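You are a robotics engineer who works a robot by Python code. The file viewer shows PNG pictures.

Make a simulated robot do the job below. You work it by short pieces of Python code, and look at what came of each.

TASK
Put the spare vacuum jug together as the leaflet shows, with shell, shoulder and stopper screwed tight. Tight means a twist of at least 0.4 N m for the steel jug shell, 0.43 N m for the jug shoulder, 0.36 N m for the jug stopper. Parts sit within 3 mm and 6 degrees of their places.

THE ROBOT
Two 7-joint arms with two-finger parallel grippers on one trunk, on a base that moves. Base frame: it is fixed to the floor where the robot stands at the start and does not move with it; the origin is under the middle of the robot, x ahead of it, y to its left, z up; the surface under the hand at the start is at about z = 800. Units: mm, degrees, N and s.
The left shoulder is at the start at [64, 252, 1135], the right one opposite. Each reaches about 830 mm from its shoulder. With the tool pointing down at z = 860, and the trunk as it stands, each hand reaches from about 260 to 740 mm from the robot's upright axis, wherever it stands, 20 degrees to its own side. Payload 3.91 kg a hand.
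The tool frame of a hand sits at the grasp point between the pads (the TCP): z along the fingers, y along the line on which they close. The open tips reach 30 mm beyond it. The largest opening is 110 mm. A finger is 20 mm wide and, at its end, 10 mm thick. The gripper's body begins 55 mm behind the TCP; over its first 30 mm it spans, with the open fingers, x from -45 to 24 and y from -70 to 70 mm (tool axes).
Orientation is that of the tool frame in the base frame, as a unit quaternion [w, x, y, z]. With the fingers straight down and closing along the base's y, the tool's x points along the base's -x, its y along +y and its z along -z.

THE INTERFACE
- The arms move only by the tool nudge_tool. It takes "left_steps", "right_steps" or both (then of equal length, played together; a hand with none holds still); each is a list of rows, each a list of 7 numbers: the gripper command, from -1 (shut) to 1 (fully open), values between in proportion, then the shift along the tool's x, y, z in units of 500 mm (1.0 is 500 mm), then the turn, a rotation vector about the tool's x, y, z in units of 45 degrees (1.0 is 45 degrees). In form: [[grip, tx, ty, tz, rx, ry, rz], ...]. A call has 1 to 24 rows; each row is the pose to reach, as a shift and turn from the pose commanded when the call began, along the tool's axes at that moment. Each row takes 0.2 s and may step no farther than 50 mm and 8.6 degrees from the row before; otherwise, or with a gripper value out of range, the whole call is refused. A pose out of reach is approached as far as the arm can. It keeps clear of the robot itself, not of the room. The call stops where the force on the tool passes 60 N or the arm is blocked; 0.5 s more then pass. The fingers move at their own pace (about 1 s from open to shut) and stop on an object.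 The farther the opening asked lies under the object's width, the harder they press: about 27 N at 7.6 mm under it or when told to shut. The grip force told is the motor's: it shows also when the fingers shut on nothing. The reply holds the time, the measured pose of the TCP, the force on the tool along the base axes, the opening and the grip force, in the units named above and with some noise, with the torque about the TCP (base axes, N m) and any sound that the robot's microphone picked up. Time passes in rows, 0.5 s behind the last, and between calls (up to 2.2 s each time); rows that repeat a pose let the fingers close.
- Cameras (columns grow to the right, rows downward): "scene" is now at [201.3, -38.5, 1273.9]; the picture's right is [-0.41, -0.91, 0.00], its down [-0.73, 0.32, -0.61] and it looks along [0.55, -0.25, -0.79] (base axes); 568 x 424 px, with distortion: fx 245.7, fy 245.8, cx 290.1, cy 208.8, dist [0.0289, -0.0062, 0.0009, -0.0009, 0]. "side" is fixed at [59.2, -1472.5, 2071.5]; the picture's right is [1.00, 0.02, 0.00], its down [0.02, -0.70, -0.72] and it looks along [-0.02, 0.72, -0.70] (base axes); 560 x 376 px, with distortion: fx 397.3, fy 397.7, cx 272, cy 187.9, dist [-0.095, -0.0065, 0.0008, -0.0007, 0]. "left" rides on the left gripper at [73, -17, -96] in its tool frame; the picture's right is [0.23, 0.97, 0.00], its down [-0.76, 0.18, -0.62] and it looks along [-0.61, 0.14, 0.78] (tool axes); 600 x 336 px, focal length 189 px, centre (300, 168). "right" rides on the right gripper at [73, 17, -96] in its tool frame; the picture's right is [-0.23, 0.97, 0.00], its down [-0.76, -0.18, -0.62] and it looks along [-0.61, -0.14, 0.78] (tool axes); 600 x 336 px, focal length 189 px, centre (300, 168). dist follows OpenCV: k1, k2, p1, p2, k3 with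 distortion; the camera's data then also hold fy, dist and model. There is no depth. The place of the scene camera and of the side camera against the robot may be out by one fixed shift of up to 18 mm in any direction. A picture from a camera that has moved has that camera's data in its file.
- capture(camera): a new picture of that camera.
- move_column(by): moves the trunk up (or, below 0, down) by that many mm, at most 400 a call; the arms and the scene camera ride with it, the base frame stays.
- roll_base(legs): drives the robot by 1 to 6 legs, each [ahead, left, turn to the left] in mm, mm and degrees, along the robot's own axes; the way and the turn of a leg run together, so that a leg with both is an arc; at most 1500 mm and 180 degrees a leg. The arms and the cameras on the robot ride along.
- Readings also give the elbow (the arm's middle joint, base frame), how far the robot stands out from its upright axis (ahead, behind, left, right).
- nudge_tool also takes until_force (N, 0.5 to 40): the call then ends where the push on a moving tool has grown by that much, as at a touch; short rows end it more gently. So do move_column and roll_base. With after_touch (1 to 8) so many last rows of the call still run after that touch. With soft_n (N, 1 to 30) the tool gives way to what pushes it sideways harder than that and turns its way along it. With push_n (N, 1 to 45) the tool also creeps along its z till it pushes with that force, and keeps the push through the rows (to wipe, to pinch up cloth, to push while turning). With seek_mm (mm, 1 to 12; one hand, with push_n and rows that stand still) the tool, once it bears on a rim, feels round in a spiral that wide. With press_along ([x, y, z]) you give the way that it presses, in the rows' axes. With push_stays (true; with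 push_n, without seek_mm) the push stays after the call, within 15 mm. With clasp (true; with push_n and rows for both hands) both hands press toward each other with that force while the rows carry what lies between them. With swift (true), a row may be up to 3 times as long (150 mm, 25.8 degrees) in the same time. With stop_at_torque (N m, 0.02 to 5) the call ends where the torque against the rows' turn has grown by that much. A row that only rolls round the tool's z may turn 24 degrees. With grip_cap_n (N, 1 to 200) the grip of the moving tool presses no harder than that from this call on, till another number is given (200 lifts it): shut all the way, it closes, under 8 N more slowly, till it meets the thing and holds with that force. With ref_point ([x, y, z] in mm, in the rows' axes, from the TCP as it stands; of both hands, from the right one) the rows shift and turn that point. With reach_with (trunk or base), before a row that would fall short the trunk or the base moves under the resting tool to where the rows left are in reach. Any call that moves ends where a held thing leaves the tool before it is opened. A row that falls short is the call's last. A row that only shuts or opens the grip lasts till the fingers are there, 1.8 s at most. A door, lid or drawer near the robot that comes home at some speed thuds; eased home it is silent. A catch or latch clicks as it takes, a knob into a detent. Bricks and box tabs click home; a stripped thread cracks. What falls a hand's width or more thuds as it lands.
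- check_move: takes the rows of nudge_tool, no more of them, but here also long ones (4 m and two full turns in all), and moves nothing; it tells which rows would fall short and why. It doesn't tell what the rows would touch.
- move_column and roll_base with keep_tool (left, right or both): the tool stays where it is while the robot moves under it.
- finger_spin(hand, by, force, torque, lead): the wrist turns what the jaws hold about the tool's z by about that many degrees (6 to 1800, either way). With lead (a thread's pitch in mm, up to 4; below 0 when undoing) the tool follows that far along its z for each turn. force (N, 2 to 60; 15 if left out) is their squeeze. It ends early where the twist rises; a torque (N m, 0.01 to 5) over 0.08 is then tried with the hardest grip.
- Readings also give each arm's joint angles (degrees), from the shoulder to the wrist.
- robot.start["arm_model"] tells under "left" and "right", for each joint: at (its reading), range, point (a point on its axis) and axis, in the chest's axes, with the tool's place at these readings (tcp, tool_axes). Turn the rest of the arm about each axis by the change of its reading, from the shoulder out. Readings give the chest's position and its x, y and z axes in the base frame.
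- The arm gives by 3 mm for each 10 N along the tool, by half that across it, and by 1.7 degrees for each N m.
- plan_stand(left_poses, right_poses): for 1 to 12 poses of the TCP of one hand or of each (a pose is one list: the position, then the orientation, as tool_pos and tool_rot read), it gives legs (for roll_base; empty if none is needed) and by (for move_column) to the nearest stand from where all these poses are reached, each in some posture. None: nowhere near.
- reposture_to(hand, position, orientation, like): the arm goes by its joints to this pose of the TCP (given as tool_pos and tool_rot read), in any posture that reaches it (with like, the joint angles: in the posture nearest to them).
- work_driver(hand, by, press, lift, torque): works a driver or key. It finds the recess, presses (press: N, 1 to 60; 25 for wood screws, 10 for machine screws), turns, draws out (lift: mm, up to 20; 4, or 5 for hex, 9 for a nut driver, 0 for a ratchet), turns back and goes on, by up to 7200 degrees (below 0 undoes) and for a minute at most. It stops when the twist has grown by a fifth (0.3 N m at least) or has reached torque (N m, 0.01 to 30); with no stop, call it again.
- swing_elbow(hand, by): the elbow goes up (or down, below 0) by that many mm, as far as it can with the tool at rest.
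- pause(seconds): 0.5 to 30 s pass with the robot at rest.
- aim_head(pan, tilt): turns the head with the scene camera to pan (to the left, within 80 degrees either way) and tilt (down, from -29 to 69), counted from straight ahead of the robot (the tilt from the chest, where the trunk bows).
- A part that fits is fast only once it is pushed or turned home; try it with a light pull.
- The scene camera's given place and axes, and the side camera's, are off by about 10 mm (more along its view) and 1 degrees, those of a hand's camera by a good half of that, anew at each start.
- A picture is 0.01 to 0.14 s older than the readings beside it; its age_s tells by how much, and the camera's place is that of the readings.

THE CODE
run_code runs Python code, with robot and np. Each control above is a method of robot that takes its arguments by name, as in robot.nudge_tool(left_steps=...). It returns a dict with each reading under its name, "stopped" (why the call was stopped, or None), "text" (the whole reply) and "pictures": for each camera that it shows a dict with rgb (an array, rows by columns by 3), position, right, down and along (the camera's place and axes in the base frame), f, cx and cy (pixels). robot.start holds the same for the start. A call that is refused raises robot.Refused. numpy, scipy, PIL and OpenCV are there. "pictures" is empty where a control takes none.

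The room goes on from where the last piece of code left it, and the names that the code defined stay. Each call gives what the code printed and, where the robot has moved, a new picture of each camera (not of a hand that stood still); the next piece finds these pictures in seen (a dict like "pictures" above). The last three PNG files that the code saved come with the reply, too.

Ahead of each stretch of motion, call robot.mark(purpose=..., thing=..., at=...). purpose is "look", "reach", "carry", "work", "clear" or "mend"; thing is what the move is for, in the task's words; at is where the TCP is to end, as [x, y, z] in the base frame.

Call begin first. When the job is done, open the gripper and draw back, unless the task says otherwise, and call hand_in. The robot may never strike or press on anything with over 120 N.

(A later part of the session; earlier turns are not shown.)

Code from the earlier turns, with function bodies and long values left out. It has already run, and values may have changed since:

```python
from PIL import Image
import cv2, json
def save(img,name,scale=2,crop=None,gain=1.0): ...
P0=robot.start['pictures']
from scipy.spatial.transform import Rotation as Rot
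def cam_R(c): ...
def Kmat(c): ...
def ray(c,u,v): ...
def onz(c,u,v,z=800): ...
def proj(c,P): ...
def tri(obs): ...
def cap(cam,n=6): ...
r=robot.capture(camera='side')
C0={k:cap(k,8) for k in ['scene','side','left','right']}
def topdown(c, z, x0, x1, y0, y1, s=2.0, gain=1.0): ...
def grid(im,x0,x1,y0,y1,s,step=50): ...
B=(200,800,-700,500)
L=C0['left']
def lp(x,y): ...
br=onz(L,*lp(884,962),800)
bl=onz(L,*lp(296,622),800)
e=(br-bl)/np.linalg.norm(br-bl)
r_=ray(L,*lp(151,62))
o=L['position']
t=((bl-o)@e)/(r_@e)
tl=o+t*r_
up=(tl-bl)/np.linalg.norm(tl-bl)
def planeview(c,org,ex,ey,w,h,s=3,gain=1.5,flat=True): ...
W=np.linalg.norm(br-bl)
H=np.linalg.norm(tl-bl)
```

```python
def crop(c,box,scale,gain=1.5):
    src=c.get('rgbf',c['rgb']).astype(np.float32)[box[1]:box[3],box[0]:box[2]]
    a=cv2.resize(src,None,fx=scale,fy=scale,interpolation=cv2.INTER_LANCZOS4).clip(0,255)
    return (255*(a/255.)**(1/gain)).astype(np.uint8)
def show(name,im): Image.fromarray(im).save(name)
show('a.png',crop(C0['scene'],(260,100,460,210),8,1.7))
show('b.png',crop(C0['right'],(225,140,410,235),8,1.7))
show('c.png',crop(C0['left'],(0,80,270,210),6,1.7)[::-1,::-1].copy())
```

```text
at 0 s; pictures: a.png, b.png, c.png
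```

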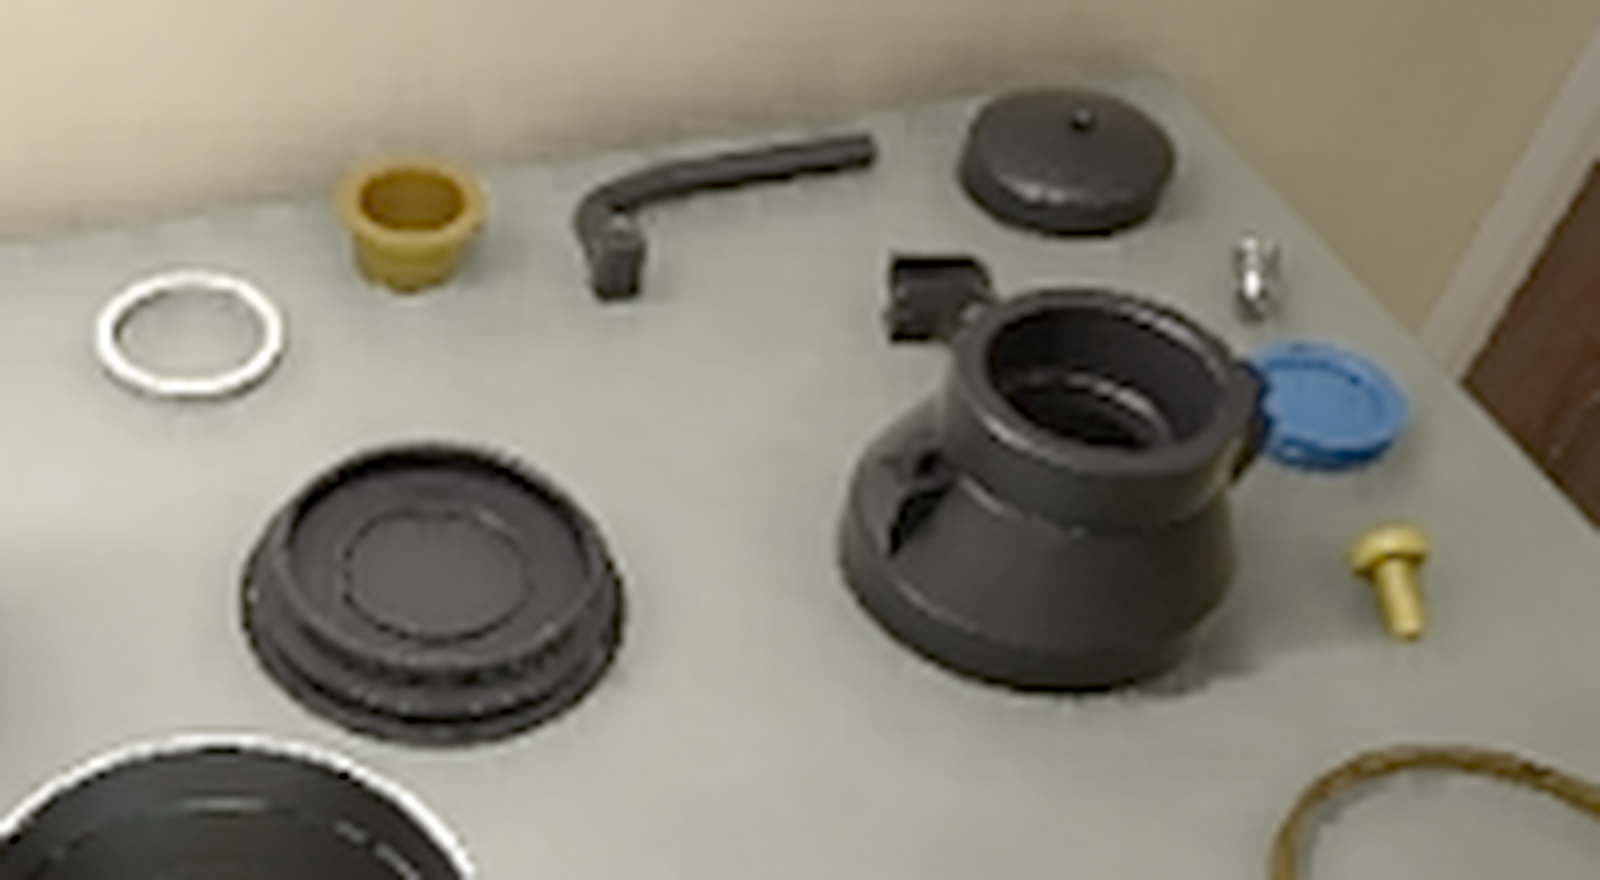

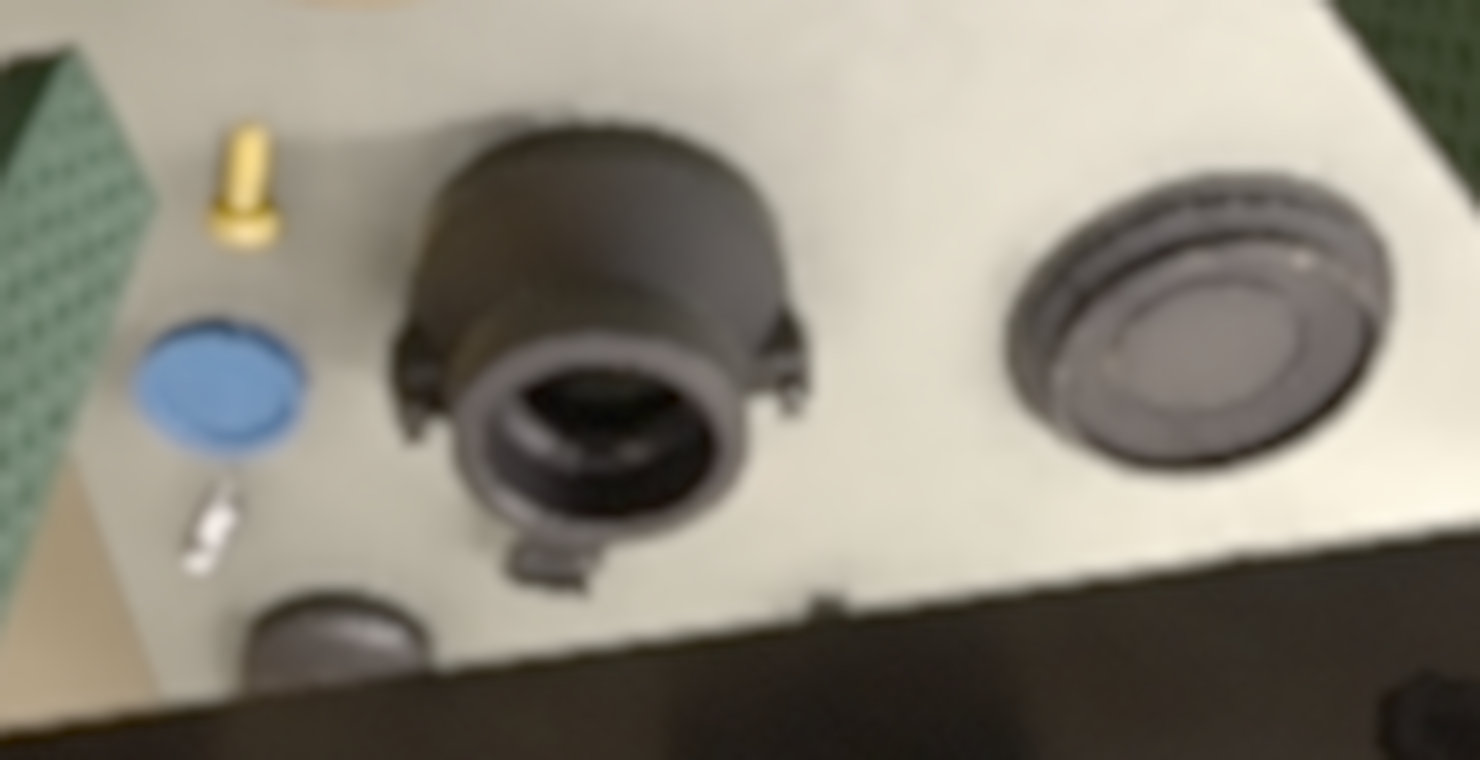

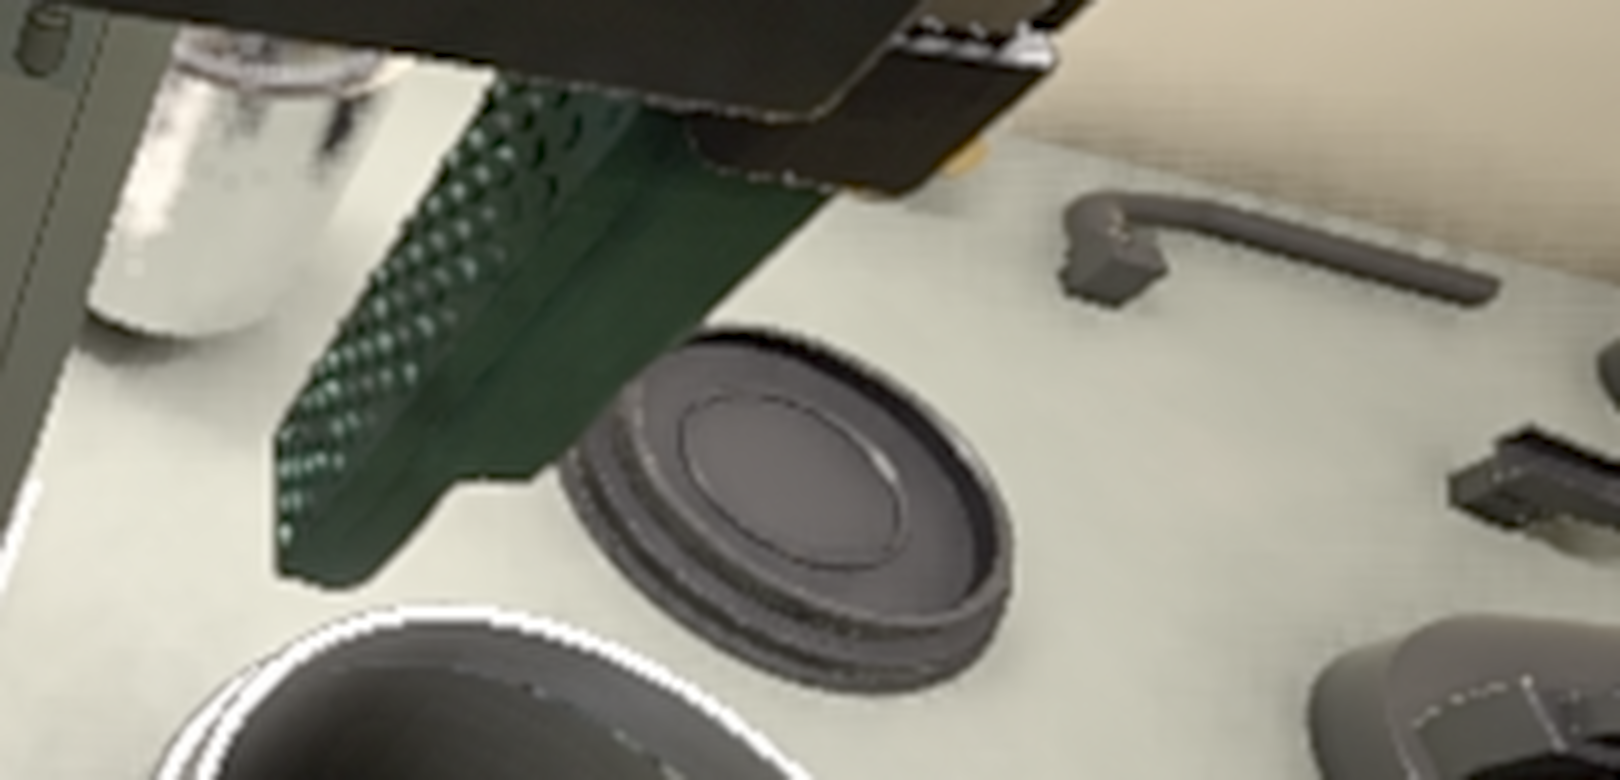

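```python
def crop_ticks(c,box,scale,gain=1.5,step=10):
    im=crop(c,box,scale,gain).copy()
    for u in range((box[0]//step+1)*step,box[2],step):
        x=int((u-box[0]+0.5)*scale); cv2.line(im,(x,0),(x,8),(255,255,0),1); cv2.putText(im,str(u),(x-12,20),0,0.4,(255,255,0),1)
    for v in range((box[1]//step+1)*step,box[3],step):
        y=int((v-box[1]+0.5)*scale); cv2.line(im,(0,y),(8,y),(255,255,0),1); cv2.putText(im,str(v),(10,y+4),0,0.4,(255,255,0),1)
    return im
show('a.png',crop_ticks(C0['side'],(190,0,560,376),4,1.7,20))
```

```text
at 0 s; pictures: a.png
```

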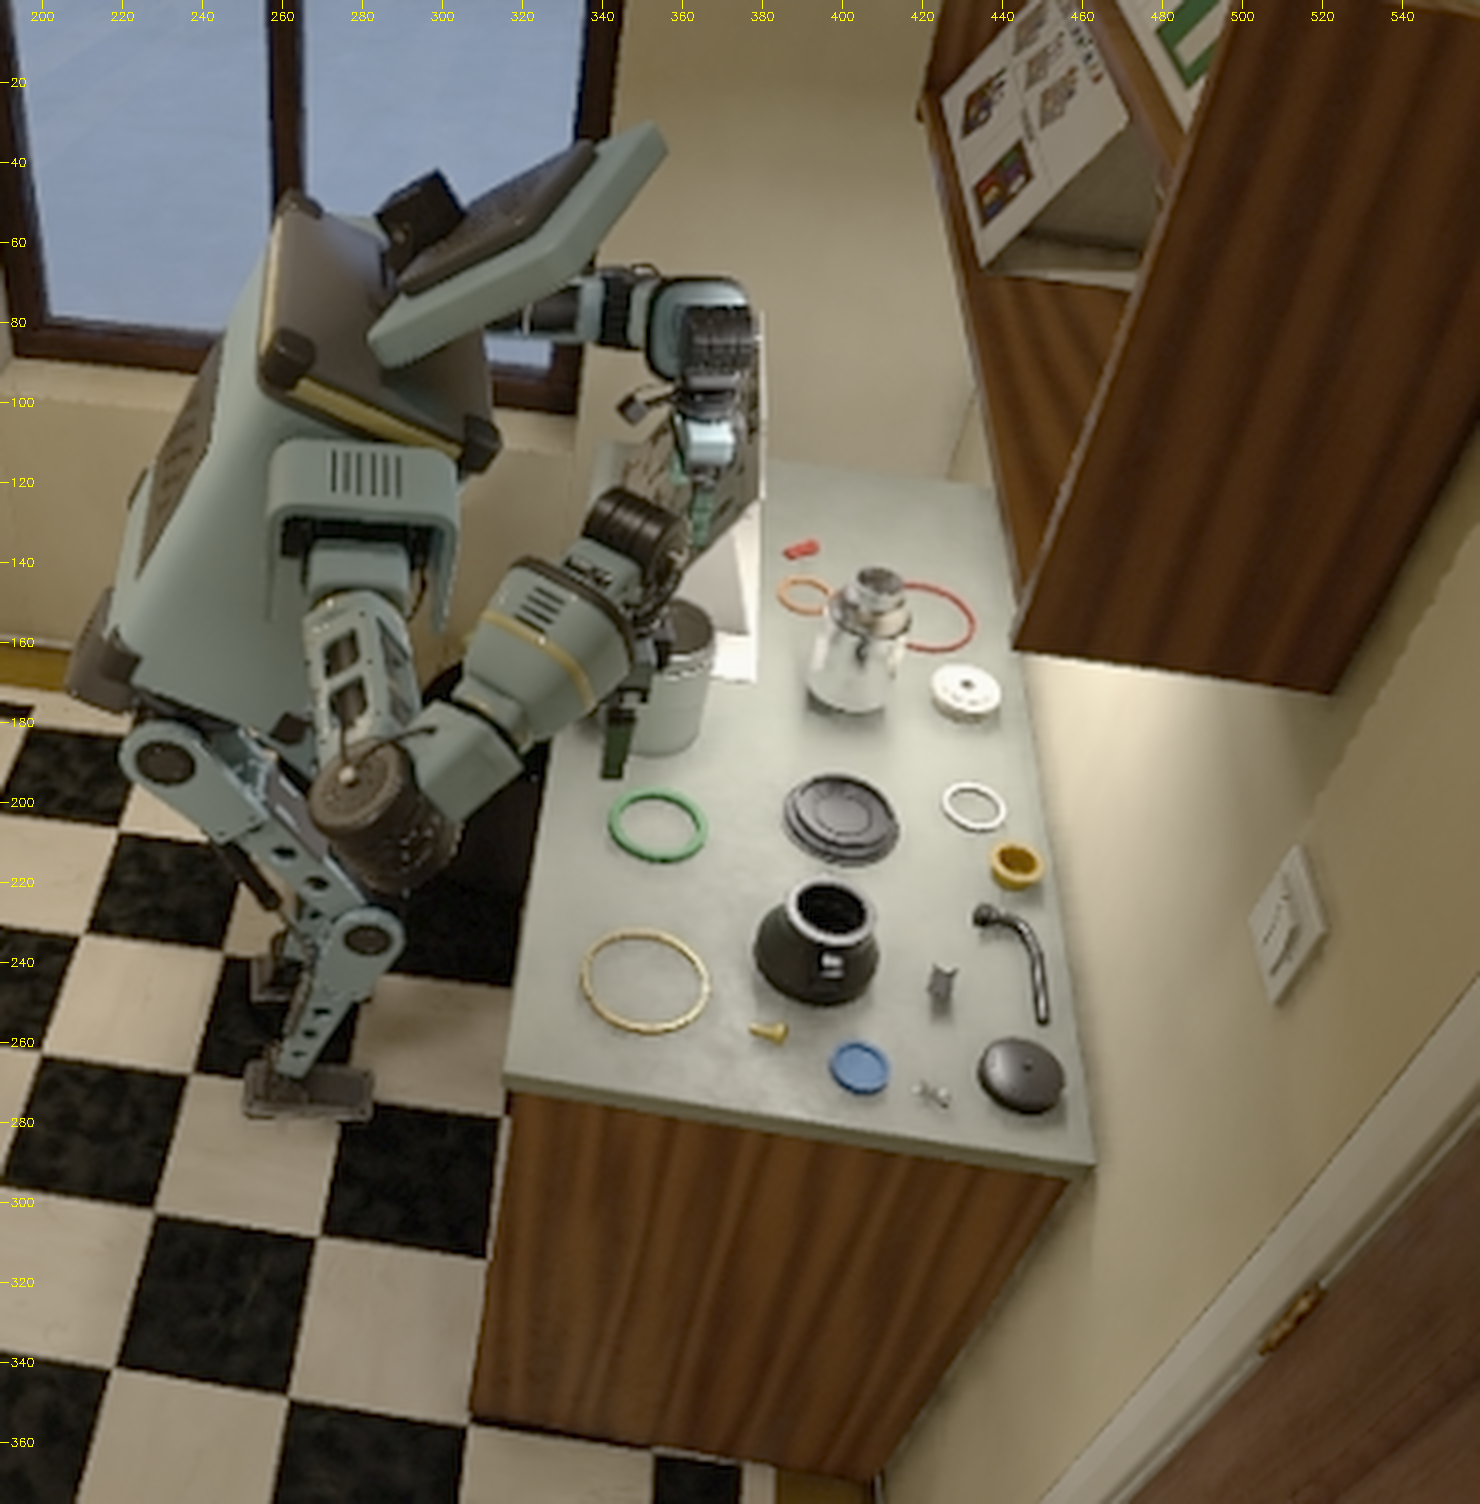

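```python
S=C0['side']
def sp(x,y): return (190+(x+0.5)/4-0.5,(y+0.5)/4-0.5)
FR=onz(S,*sp(503,1072),800);BR=onz(S,*sp(1097,1163),800);BL=onz(S,*sp(992,487),800);M=onz(S,*sp(770,462),800)
print('counter',FR,BR,BL,M)
ew=(BL-BR)/np.linalg.norm(BL-BR); nw=np.array([ew[1],-ew[0],0]); print(ew,nw,np.degrees(np.arctan2(nw[1],nw[0])))
def onplane(c,u,v,p,n):
    r=ray(c,u,v);o=np.array(c['position']);return o+r*((p-o)@n)/(r@n)
cb=onplane(S,*sp(1333,695),BR,nw);print('cab back bottom',cb)
cf=onz(S,*sp(1012,650),cb[2]);print('cab front bottom',cf,(cb-cf)@nw)
print('far',onz(S,*sp(922,110),cb[2]))
print('switch',onplane(S,*sp(1290,925),BR,nw))
print('foot',onz(S,*sp(372,1115),0),onz(S,*sp(246,1115),0),'cabinet foot',onz(S,*sp(470,1422),0))
for n,(x,y,z) in dict(redring=(920,617,803),orange=(803,596,803),lever=(800,549,806),stopper=(966,686,830),white=(973,807,803),cup=(1016,858,830),cap=(1021,1070,820),blue=(860,1066,808),spring=(941,1098,800),pin=(755,1029,803),spout=(941,1000,800),flaskfoot=(854,685,800),base=(841,822,803)).items():
    print(n,onz(S,*sp(x,y),z).round(0))
```

```text
counter [ 205.95784728 -599.4710459   800.        ] [ 756.62739323 -696.87013553  800.        ] [960.65773593 395.14501596 800.        ] [648.84145535 443.6995508  800.        ]
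[0.18366022 0.98298979 0.        ] [ 0.98298979 -0.18366022  0.        ] -10.583030344525687
cab back bottom [ 767.20846667 -640.23790932 1335.29592732]
cab front bottom [ 536.44066745 -598.44796441 1335.29592732] 234.51754054200768
far [ 731.5693292   406.7717361  1335.29592732]
switch [ 747.71070402 -744.59421222 1202.22827557]
foot [  94.73114163 -132.12766574    0.        ] [ -96.80029792 -136.35459015    0.        ] cabinet foot [ 226.35542349 -606.89591158    0.        ]
redring [779.  95. 803.]
orange [634. 133. 803.]
lever [649. 229. 806.]
stopper [787. -67. 830.]
white [ 756. -241.  803.]
cup [ 769. -342.  830.]
cap [ 702. -607.  820.]
blue [ 550. -594.  808.]
spring [ 624. -625.  800.]
pin [ 456. -548.  803.]
spout [ 653. -509.  800.]
flaskfoot [665. -35. 800.]
base [ 599. -267.  803.]
at 0 s; pictures: none, as the robot has not moved
```

```python
def q2R(q): return Rot.from_quat([q[1],q[2],q[3],q[0]]).as_matrix()
def R2q(R):
    q=Rot.from_matrix(R).as_quat(); return [float(q[3]),float(q[0]),float(q[1]),float(q[2])]
st=robot.start
NOM={}
for h in ['left','right']:
    Rt=q2R(st[h+'_tool_rot']); pt=np.array(st[h+'_tool_pos'])
    c=C0[h]
    print(h,st[h+'_tool_pos'],st[h+'_tool_rot'],c['position'])
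    NOM[h]=(Rt.T@(c['position']-pt), cam_R(c)@Rt)
    print(NOM[h][0].round(2)); print(NOM[h][1].round(4))
ims=[]
for h in ['left','right']:
    c=dict(C0[h]); c['position']=NOM[h][0]; c['right'],c['down'],c['along']=NOM[h][1]
    box=(190,95,430,215) if h=='left' else (190,95,430,215)
    im=crop_ticks(c,box,7,1.8,10)
    for sy in (-1,1):
        for x in (-10,10):
            for y in (55,65):
                u,v=proj(c,[x,sy*y,30])[0]
                print(h,x,sy*y,round(u,1),round(v,1))
                cv2.circle(im,(int((u-box[0]+.5)*7),int((v-box[1]+.5)*7)),3,(255,0,0),-1)
    ims.append(im)
show('a.png',ims[0]);show('b.png',ims[1])
```

```text
left [432.4, 2.1, 1043.9] [0.0, -0.001, 1.0, 0.0] [ 360.3  -15.7 1138.9]
[ 72.14 -17.66 -95.  ]
[[ 2.275e-01  9.738e-01  2.000e-04]
 [-7.621e-01  1.781e-01 -6.225e-01]
 [-6.063e-01  1.415e-01  7.826e-01]]
right [291.3, -403.2, 1085.3] [0.0, 0.001, 1.0, 0.0] [ 219.7 -386.  1180.7]
[ 71.63  17.06 -95.4 ]
[[-2.252e-01  9.744e-01 -7.000e-04]
 [-7.611e-01 -1.763e-01 -6.243e-01]
 [-6.083e-01 -1.401e-01  7.812e-01]]
left -10 -55 226.8 138.9
left -10 -65 213.0 136.2
left 10 -55 226.6 114.0
left 10 -65 211.5 110.8
left -10 55 362.5 165.3
left -10 65 373.5 167.4
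left 10 55 373.6 145.2
left 10 65 385.4 147.8
right -10 -55 237.7 163.9
right -10 -65 226.6 166.0
right 10 -55 226.6 143.7
right 10 -65 214.8 146.2
right -10 55 373.5 137.6
right -10 65 387.3 134.9
right 10 55 373.8 112.6
right 10 65 389.0 109.4
at 0 s; pictures: a.png, b.png
```

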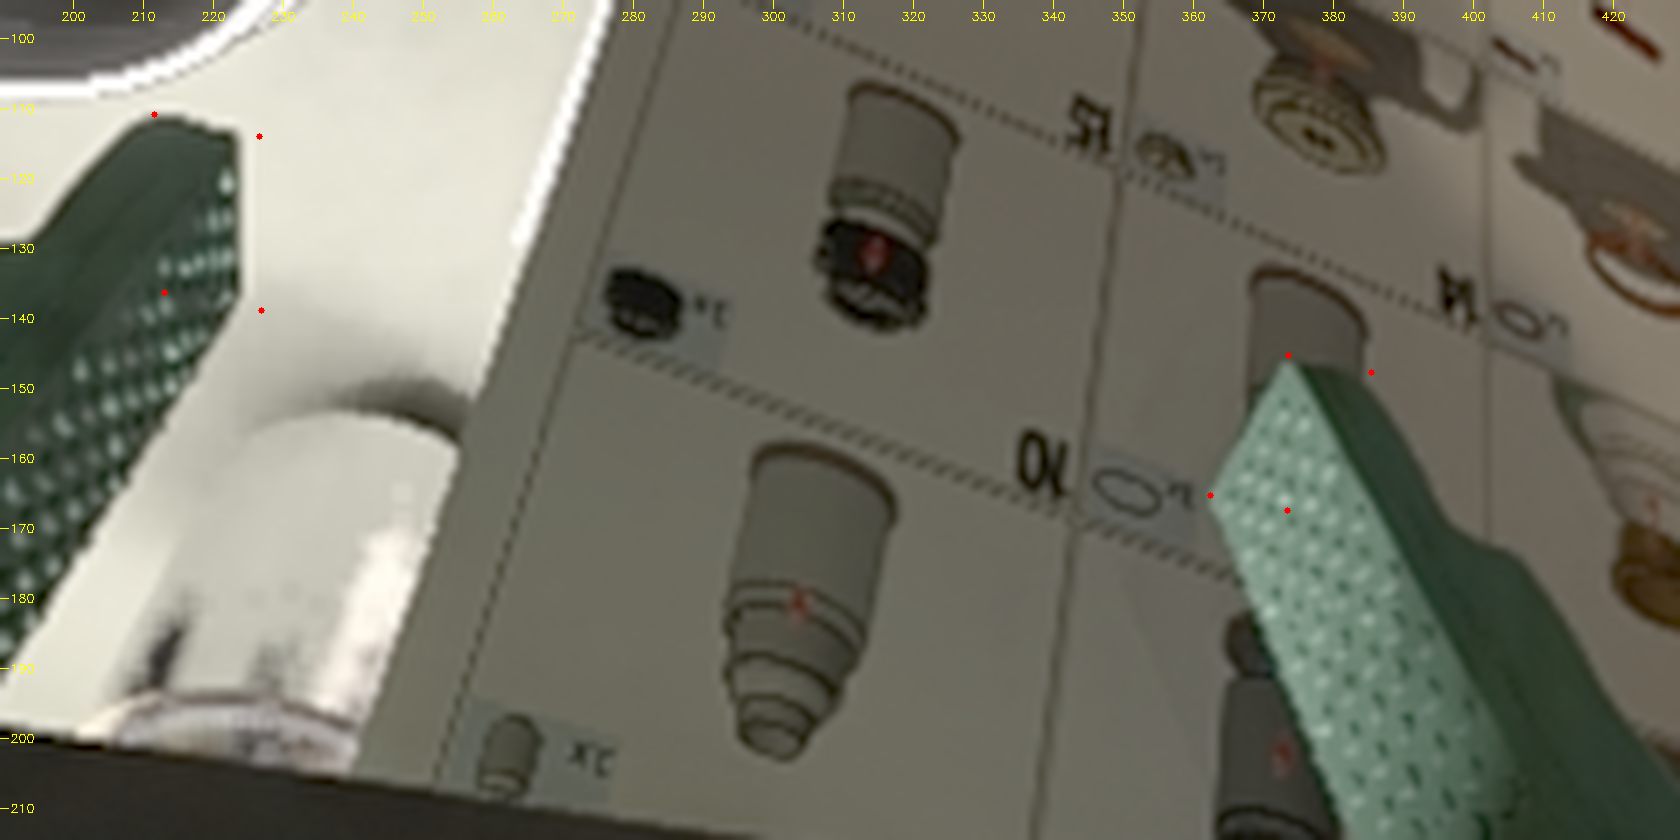

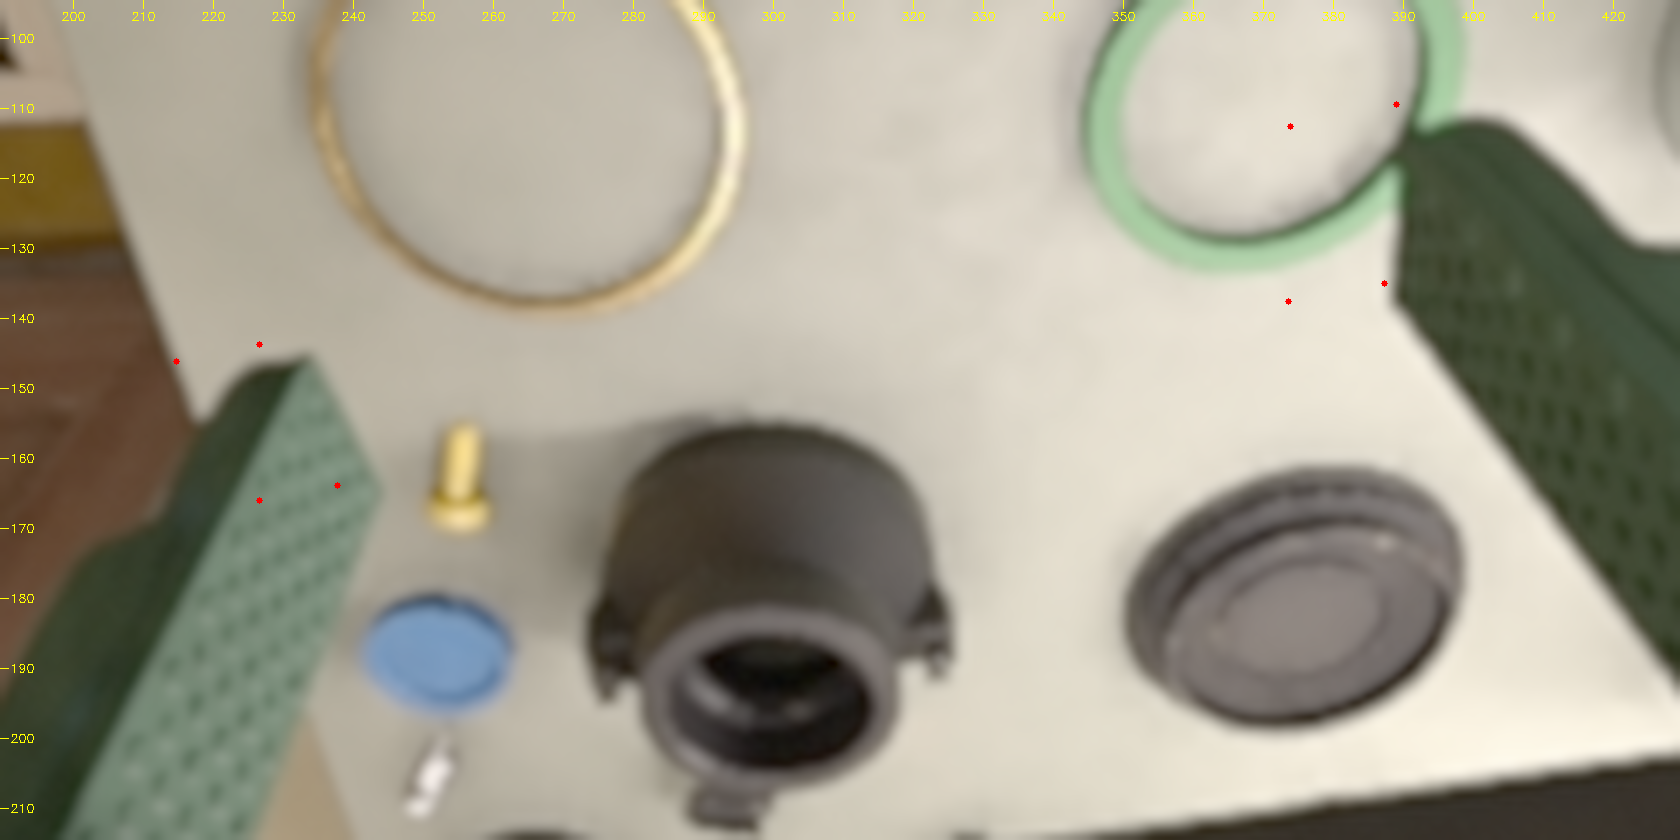

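```python
from scipy.optimize import least_squares
AM=robot.start['arm_model']
def rotm(ax,a):
    x,y,z=ax;c=np.cos(a);s=np.sin(a);C=1-c
    return np.array([[c+x*x*C,x*y*C-z*s,x*z*C+y*s],[y*x*C+z*s,c+y*y*C,y*z*C-x*s],[z*x*C-y*s,z*y*C+x*s,c+z*z*C]])
AMn={h:dict(at=np.array(m['at']),rng=np.array(m['range']),pt=np.array(m['point']),ax=np.array([np.array(a)/np.linalg.norm(a) for a in m['axis']]),tcp=np.array(m['tcp']),Rt=np.array(m['tool_axes']).T) for h,m in AM.items()}
def fk_chest(h,q):
    m=AMn[h];R=np.eye(3);t=np.zeros(3);pts=[]
    for i in range(7):
        pts.append(R@m['pt'][i]+t)
        Ri=rotm(m['ax'][i],np.radians(q[i]-m['at'][i]))
        t=R@(m['pt'][i]-Ri@m['pt'][i])+t; R=R@Ri
    return R@m['tcp']+t,R@m['Rt'],np.array(pts)
def chest_of(r): return np.array(r['chest position']),np.array(r['chest axes']).T
def fk(h,q,ch):
    p,R,pts=fk_chest(h,q); return ch[1]@p+ch[0],ch[1]@R,pts@ch[1].T+ch[0]
ch0=chest_of(st)
for h in AMn:
    p,R,pts=fk(h,st[h+'_joint angles'],ch0); print(h,p.round(1),st[h+'_tool_pos'],pts.round(0).tolist())
def Rdown(yaw,lean=0,leandir=None):
    # tool z down; yaw=0: tool x = -base x (camera towards robot); lean: fingers point outward along leandir
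    R=Rot.from_euler('z',yaw,degrees=True).as_matrix()@np.array([[-1,0,0],[0,1,0],[0,0,-1.]])
    if lean:
        d=np.radians(yaw if leandir is None else leandir); ax=np.array([np.sin(d),-np.cos(d),0])
        R=rotm(ax,np.radians(lean))@R
    return R
def pose7(p,R): return [float(x) for x in p]+R2q(R)
import time
tests={'cup':([769,-342,835],'right'),'cap':([702,-607,835],'right'),'handle':([755,-470,835],'right'),'stopper':([787,-67,845],'left'),'red':([720,100,832],'left'),'lever':([649,229,832],'left')}
for n,(p,h) in tests.items():
    t0=time.time()
    r=robot.plan_stand(**{h+'_poses':[pose7(p,Rdown(-10))]})
    print(n,r['text'] if r else r,round(time.time()-t0,1))
r=robot.plan_stand(right_poses=[pose7([769,-342,835],Rdown(-10)),pose7([702,-607,835],Rdown(-10)),pose7([518,-210,1200],Rdown(-10))],left_poses=[pose7([787,-67,845],Rdown(-10))]);print(r)
```

```text
left [ 432.4    1.3 1043.8] [432.4, 2.1, 1043.9] [[64.0, 181.0, 1135.0], [64.0, 251.0, 1135.0], [162.0, 268.0, 1124.0], [396.0, 281.0, 1109.0], [428.0, 192.0, 1149.0], [432.0, 1.0, 1234.0], [432.0, 1.0, 1179.0]]
right [ 292.8 -403.3 1084.7] [291.3, -403.2, 1085.3] [[64.0, -183.0, 1135.0], [64.0, -253.0, 1135.0], [64.0, -353.0, 1130.0], [88.0, -586.0, 1134.0], [165.0, -543.0, 1186.0], [293.0, -403.0, 1275.0], [293.0, -403.0, 1220.0]]
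cup legs: [[0.0, -150.0, 0.0], [0.0, 0.0, 60.0]]
by: -100.0 0.5
cap legs: [[0.0, -150.0, 0.0], [0.0, 0.0, 30.0]]
by: -100.0 0.4
handle legs: [[0.0, -150.0, 0.0], [0.0, 0.0, 30.0]]
by: -200.0 0.4
stopper legs: [[0.0, -75.0, 0.0], [0.0, 0.0, -60.0]]
by: -100.0 0.4
red legs: [[0.0, 0.0, -30.0]]
by: -200.0 0.4
lever legs: [[0.0, 0.0, -15.0]]
by: -100.0 0.4
{'stopped': None, 'text': 'legs: None\nby: None', 'legs': None, 'by': None, 'pictures': {}}
at 0 s; pictures: scene, side
```

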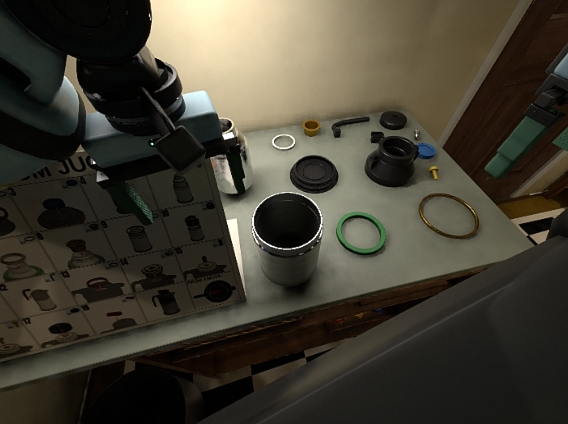

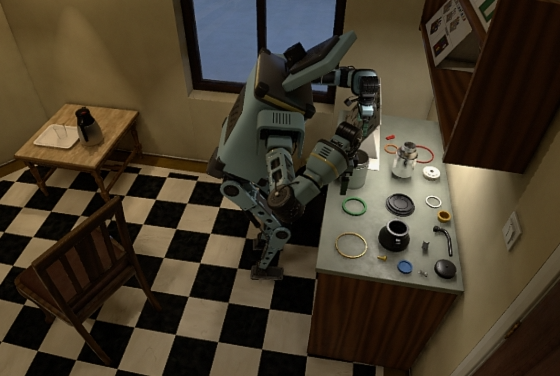

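```python
for n,(x,y) in dict(knee=(367,938),kneefront=(405,935),hip=(163,763),ankle=(290,1065),chestfront=(500,440),belly=(310,725),headtip=(668,145)).items():
    print(n,[onplane(S,*sp(x,y),np.array([0,yy,0]),np.array([0,1,0])).round(0).tolist() for yy in (-100,-150,-200)])
def uv_(p): p=np.array(p,float); d=p[:2]-FR[:2]; return np.array([d@nw[:2],d@ew[:2]])
def xy_(u,v,z=0): return np.r_[FR[:2]+u*nw[:2]+v*ew[:2],z]
sc=C0['scene']
for z in (250,300,400,500,600):
    print(z,[onz(sc,u,v,z).round(0).tolist() for u,v in [(155,369),(203,402),(95,395)]],[onz(S,*sp(x,y),z).round(0).tolist() for x,y in [(425,700),(465,662),(420,975),(520,985)]])
show('a.png',crop_ticks(S,(230,140,350,290),8,2.5,10))
show('b.png',crop_ticks(sc,(0,300,568,424),3,2.5,20))
show('c.png',crop_ticks(L,(300,0,600,140),5,2.5,20))
```

```text
knee [[80.0, -100.0, 385.0], [80.0, -150.0, 446.0], [79.0, -200.0, 508.0]]
kneefront [[132.0, -100.0, 393.0], [129.0, -150.0, 454.0], [127.0, -200.0, 515.0]]
hip [[-174.0, -100.0, 713.0], [-165.0, -150.0, 763.0], [-157.0, -200.0, 812.0]]
ankle [[-30.0, -100.0, 82.0], [-27.0, -150.0, 154.0], [-23.0, -200.0, 227.0]]
chestfront [[202.0, -100.0, 1181.0], [197.0, -150.0, 1213.0], [192.0, -200.0, 1246.0]]
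belly [[6.0, -100.0, 780.0], [8.0, -150.0, 827.0], [10.0, -200.0, 875.0]]
headtip [[330.0, -100.0, 1494.0], [320.0, -150.0, 1515.0], [310.0, -200.0, 1536.0]]
250 [[470.0, 353.0, 250.0], [312.0, 220.0, 250.0], [477.0, 535.0, 250.0]] [[178.0, 530.0, 250.0], [250.0, 630.0, 250.0], [159.0, -57.0, 250.0], [302.0, -72.0, 250.0]]
300 [[457.0, 334.0, 300.0], [307.0, 208.0, 300.0], [463.0, 507.0, 300.0]] [[175.0, 475.0, 300.0], [245.0, 573.0, 300.0], [156.0, -96.0, 300.0], [295.0, -111.0, 300.0]]
400 [[430.0, 295.0, 400.0], [296.0, 182.0, 400.0], [436.0, 451.0, 400.0]] [[168.0, 365.0, 400.0], [235.0, 457.0, 400.0], [151.0, -174.0, 400.0], [282.0, -188.0, 400.0]]
500 [[404.0, 257.0, 500.0], [285.0, 157.0, 500.0], [410.0, 395.0, 500.0]] [[162.0, 255.0, 500.0], [224.0, 342.0, 500.0], [145.0, -251.0, 500.0], [269.0, -265.0, 500.0]]
600 [[378.0, 219.0, 600.0], [274.0, 132.0, 600.0], [383.0, 339.0, 600.0]] [[155.0, 145.0, 600.0], [214.0, 226.0, 600.0], [140.0, -329.0, 600.0], [255.0, -341.0, 600.0]]
at 0 s; pictures: a.png, b.png, c.png
```

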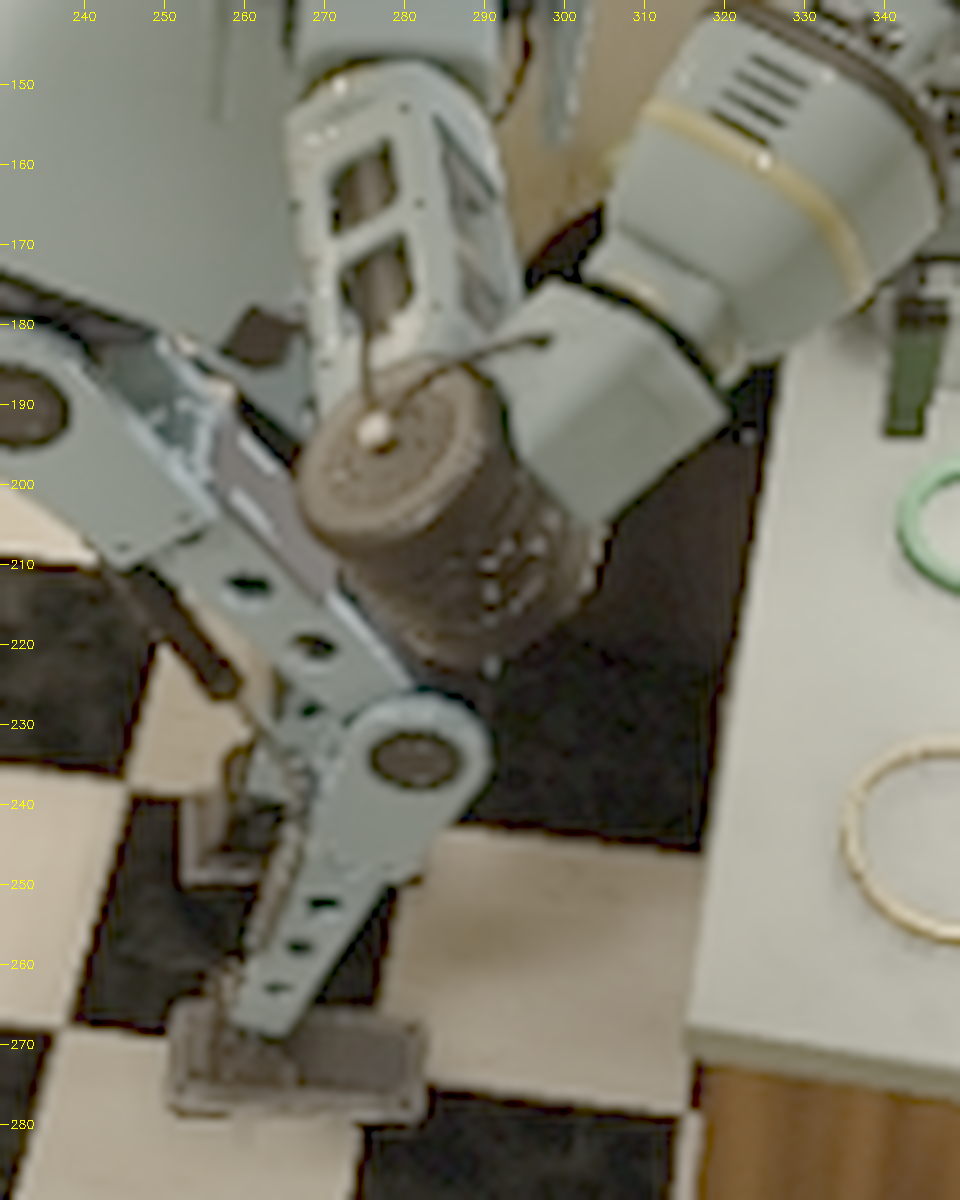

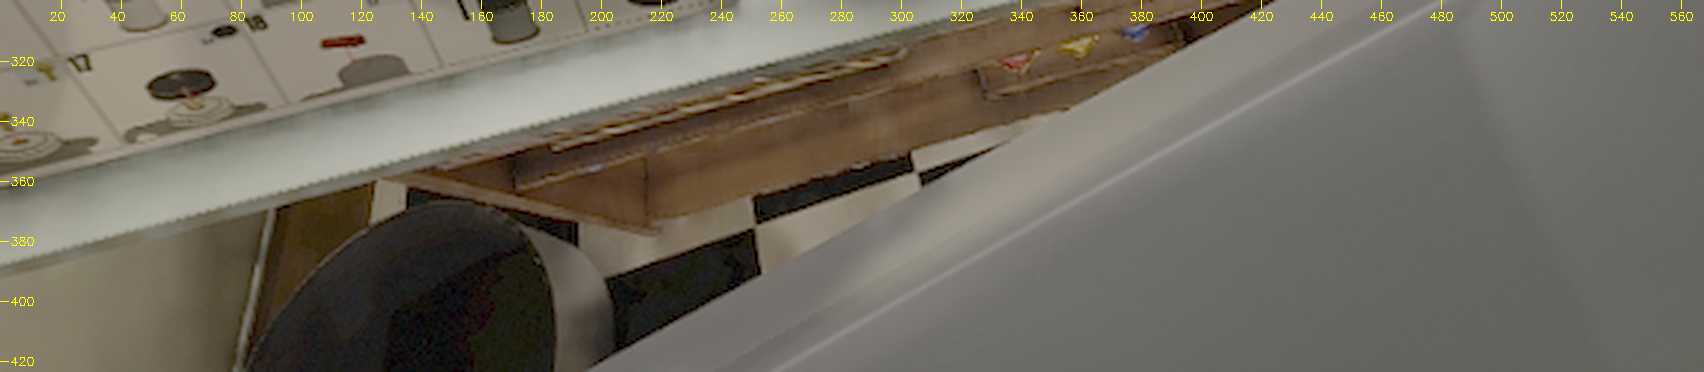

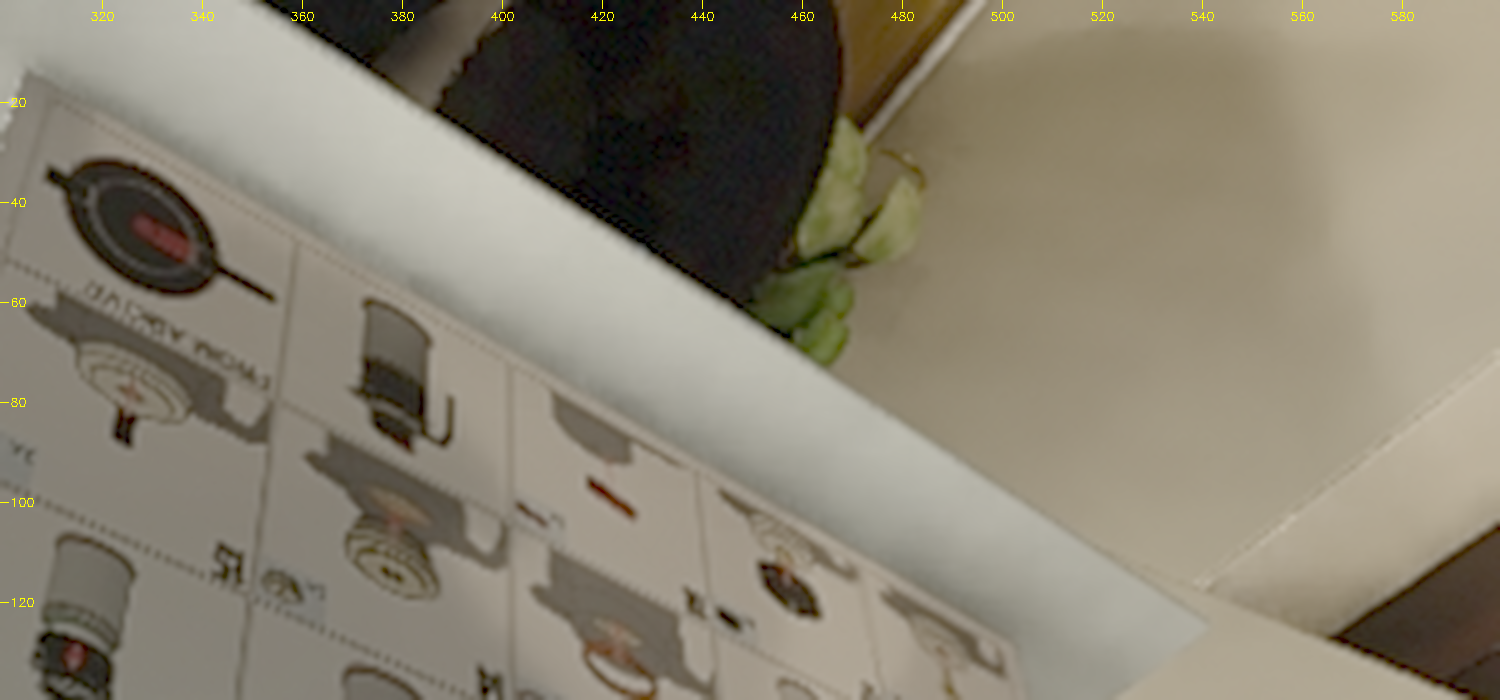

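```python
def jac(h,q):
    m=AMn[h];R=np.eye(3);t=np.zeros(3);pts=[];axs=[]
    for i in range(7):
        pts.append(R@m['pt'][i]+t);axs.append(R@m['ax'][i])
        Ri=rotm(m['ax'][i],np.radians(q[i]-m['at'][i]))
        t=R@(m['pt'][i]-Ri@m['pt'][i])+t; R=R@Ri
    p=R@m['tcp']+t; pts=np.array(pts);axs=np.array(axs)
    J=np.r_[np.cross(axs,p-pts).T,axs.T*300]
    return p,R@m['Rt'],J,pts
def ik(h,p,R,ch,q0,it=60):
    pc=ch[1].T@(np.array(p)-ch[0]);Rc=ch[1].T@R; q=np.array(q0,float);rng=AMn[h]['rng']
    for k in range(it):
        p1,R1,J,_=jac(h,q); e=np.r_[pc-p1,300*Rot.from_matrix(Rc@R1.T).as_rotvec()]
        if np.linalg.norm(e)<0.3: return q,0
        act=np.ones(7,bool)
        for _ in range(3):
            Ja=J*act; dq=np.degrees(Ja.T@np.linalg.solve(Ja@Ja.T+100*np.eye(6),e))
            bad=((q<=rng[:,0]+1.01)&(dq<0))|((q>=rng[:,1]-1.01)&(dq>0))
            if not (bad&act).any(): break
            act&=~bad
        m=np.abs(dq).max()
        if m>20: dq*=20/m
        q=np.clip(q+dq,rng[:,0]+1,rng[:,1]-1)
    return q,np.linalg.norm(e)
def spheres(h,q,ch):
    p,R,pts=fk(h,q,ch); sh,el,wr=pts[1],pts[3],pts[5]
    S_=[(sh+(el-sh)*t,50) for t in (.3,.5,.7,.85)]+[(el,68)]+[(el+(wr-el)*t,r) for t,r in ((.2,55),(.35,55),(.5,70),(.62,72),(.75,66),(.88,50),(1,52))]
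    S_+=[(p+R@np.array(a),r) for a,r in (((0,0,-150),42),((0,0,-115),42),((-8,45,-85),36),((-8,-45,-85),36),((-8,0,-85),36),((85,0,-105),32))]
    return S_
def boxd(P,c,ax,hs):
    d=np.abs((P-c)@ax.T)-hs; return np.linalg.norm(np.maximum(d,0))+min(d.max(),0)
LEAFN=np.cross(e,up)
OBS={'leaflet':((br+tl)/2,np.array([e,up,LEAFN]),np.array([212,152,3])),
 'cabinet':(xy_(560-117,550,1335+300),np.array([nw,ew,[0,0,1]]),np.array([120,520,300])),
 'wall':(xy_(660,500,1200),np.array([nw,ew,[0,0,1]]),np.array([100,1500,1200]))}
def clear(h,q,ch,extra={}):
    out={}
    sp_=spheres(h,q,ch)
    for n,b in {**OBS,**extra}.items(): out[n]=min(boxd(P,*b)-r for P,r in sp_)
    return out
def chest_at(u,v,hd,cx=46,cz=1144,bow=27):
    yaw=np.radians(-10.58+hd); Rz=rotm([0,0,1],yaw)
    return xy_(u,v,0)+Rz@np.array([cx,0,cz]),Rz@rotm([0,1,0],np.radians(bow))
rs=np.random.RandomState(0)
def sols(h,p,R,ch,n=14):
    out=[];rng=AMn[h]['rng']
    for i in range(n):
        q0=np.array([rs.uniform(20,160),rs.uniform(0,100),rs.uniform(-120,60),rs.uniform(30,120),rs.uniform(0,150),-rs.uniform(40,110),rs.uniform(-90,90)])
        q,er=ik(h,p,R,ch,q0,40)
        if er==0: out.append(q)
    return out
def best(h,p,R,ch,n=14):
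    ss=sols(h,p,R,ch,n)
    if not ss: return None
    sc_=[min(clear(h,q,ch).values()) for q in ss]; i=int(np.argmax(sc_))
    return round(sc_[i]),ss[i].round(0).tolist(),fk(h,ss[i],ch)[2][3].round(0).tolist(),round(min(sc_))
t0=time.time()
for stand in [(-185,400,0),(-185,500,0),(-200,350,-25),(-185,560,0)]:
  for trunk in [(46,1144,27),(-10,1255,5)]:
    ch=chest_at(*stand,*trunk); print(stand,trunk)
    for n,(u,v,z,h,yaw) in dict(red=(390,742,830,'left',-45),orange=(286,798,830,'left',-10),lever=(283,895,830,'left',-10),stopper=(473,630,845,'left',-10)).items():
        print('  ',n,best(h,xy_(u,v,z),Rdown(yaw),ch,10))
print(time.time()-t0)
```

```text
(-185, 400, 0) (46, 1144, 27)
   red (-26, [113.0, 47.0, -104.0, 79.0, 91.0, -73.0, -2.0], [491.0, 237.0, 1111.0], -61)
   orange (-31, [70.0, -19.0, 50.0, 103.0, -48.0, -114.0, -58.0], [422.0, -66.0, 915.0], -71)
   lever (-62, [49.0, 53.0, -10.0, 93.0, 55.0, -105.0, 9.0], [356.0, 303.0, 956.0], -73)
   stopper (-25, [113.0, 22.0, -104.0, 51.0, 97.0, -76.0, 30.0], [538.0, 100.0, 1107.0], -65)
(-185, 400, 0) (-10, 1255, 5)
   red (-17, [74.0, 29.0, -93.0, 43.0, 87.0, -67.0, -19.0], [458.0, 153.0, 1141.0], -55)
   orange (-38, [92.0, 47.0, -130.0, 77.0, 99.0, -48.0, 28.0], [433.0, 253.0, 1221.0], -75)
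   lever (-18, [95.0, 7.0, 141.0, 66.0, -116.0, -44.0, -61.0], [487.0, 70.0, 1230.0], -68)
   stopper None
(-185, 500, 0) (46, 1144, 27)
   red (7, [-58.0, 146.0, 60.0, 82.0, 99.0, -65.0, 10.0], [541.0, 270.0, 1147.0], -70)
   orange (-54, [58.0, 39.0, -28.0, 108.0, 51.0, -113.0, 37.0], [418.0, 328.0, 918.0], -71)
   lever (-61, [60.0, 58.0, -35.0, 103.0, 65.0, -98.0, 31.0], [399.0, 407.0, 988.0], -74)
   stopper (-2, [118.0, 7.0, -120.0, 45.0, 113.0, -71.0, 34.0], [556.0, 116.0, 1126.0], -59)
(-185, 500, 0) (-10, 1255, 5)
   red (15, [88.0, -17.0, 135.0, 47.0, 59.0, 53.0, 124.0], [471.0, 36.0, 1194.0], -45)
   orange (-10, [100.0, -19.0, 146.0, 83.0, 73.0, 38.0, 128.0], [471.0, 22.0, 1258.0], -71)
   lever (-58, [76.0, 53.0, -102.0, 79.0, 83.0, -61.0, 30.0], [425.0, 375.0, 1173.0], -75)
   stopper None
(-200, 350, -25) (46, 1144, 27)
   red (8, [13.0, 100.0, -17.0, 94.0, 99.0, -59.0, -8.0], [496.0, 194.0, 1175.0], -57)
   orange (-16, [29.0, 118.0, -56.0, 109.0, 112.0, -34.0, 17.0], [460.0, 191.0, 1268.0], -71)
   lever (-11, [14.0, 121.0, -61.0, 94.0, 154.0, -29.0, -27.0], [486.0, 165.0, 1275.0], -74)
   stopper (35, [142.0, 64.0, -146.0, 81.0, 108.0, -60.0, 33.0], [569.0, 96.0, 1180.0], -58)
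(-200, 350, -25) (-10, 1255, 5)
   red (32, [91.0, 70.0, -132.0, 71.0, 107.0, -47.0, -14.0], [514.0, 151.0, 1224.0], -40)
   orange (-27, [59.0, 4.0, 98.0, 91.0, -54.0, -86.0, -74.0], [476.0, -130.0, 1058.0], -71)
   lever (7, [96.0, 40.0, 137.0, 76.0, 75.0, 44.0, 96.0], [559.0, 25.0, 1234.0], -74)
   stopper (35, [81.0, 52.0, -112.0, 52.0, 105.0, -59.0, 23.0], [548.0, 54.0, 1188.0], -29)
(-185, 560, 0) (46, 1144, 27)
   red (-4, [118.0, 28.0, -112.0, 80.0, 95.0, -69.0, 16.0], [561.0, 296.0, 1128.0], -68)
   orange (-18, [-40.0, 146.0, 36.0, 108.0, 99.0, -47.0, 62.0], [535.0, 340.0, 1226.0], -54)
   lever (-58, [128.0, 58.0, -126.0, 107.0, 88.0, -64.0, 49.0], [480.0, 448.0, 1157.0], -72)
   stopper (-44, [108.0, -0.0, -92.0, 34.0, 87.0, -81.0, 36.0], [553.0, 129.0, 1082.0], -66)
(-185, 560, 0) (-10, 1255, 5)
   red (-18, [72.0, 15.0, -89.0, 44.0, 78.0, -71.0, -3.0], [492.0, 230.0, 1126.0], -44)
   orange (-34, [89.0, 33.0, -123.0, 84.0, 88.0, -53.0, 53.0], [496.0, 337.0, 1206.0], -62)
   lever (-50, [83.0, 47.0, -113.0, 83.0, 85.0, -57.0, 40.0], [460.0, 405.0, 1189.0], -75)
   stopper None
1.3481533527374268
at 0 s; pictures: none, as the robot has not moved
```

```python
def tile(ims,cols):
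    h=max(i.shape[0] for i in ims);w=max(i.shape[1] for i in ims)
    rows=(len(ims)+cols-1)//cols; out=np.zeros((rows*(h+4),cols*(w+4),3),np.uint8)
    for k,i in enumerate(ims):
        r,c_=divmod(k,cols); out[r*(h+4):r*(h+4)+i.shape[0],c_*(w+4):c_*(w+4)+i.shape[1]]=i
    return out
Rr=C0['right']
show('a.png',tile([crop_ticks(L,(200,105,240,145),14,2,5),crop_ticks(L,(355,138,395,178),14,2,5),crop_ticks(Rr,(215,138,255,178),14,2,5),crop_ticks(Rr,(380,105,420,145),14,2,5)],2))
show('b.png',crop_ticks(sc,(240,180,400,300),9,1.6,10))
show('c.png',crop_ticks(Rr,(420,45,600,185),8,1.5,10))
```

```text
at 0 s; pictures: a.png, b.png, c.png
```

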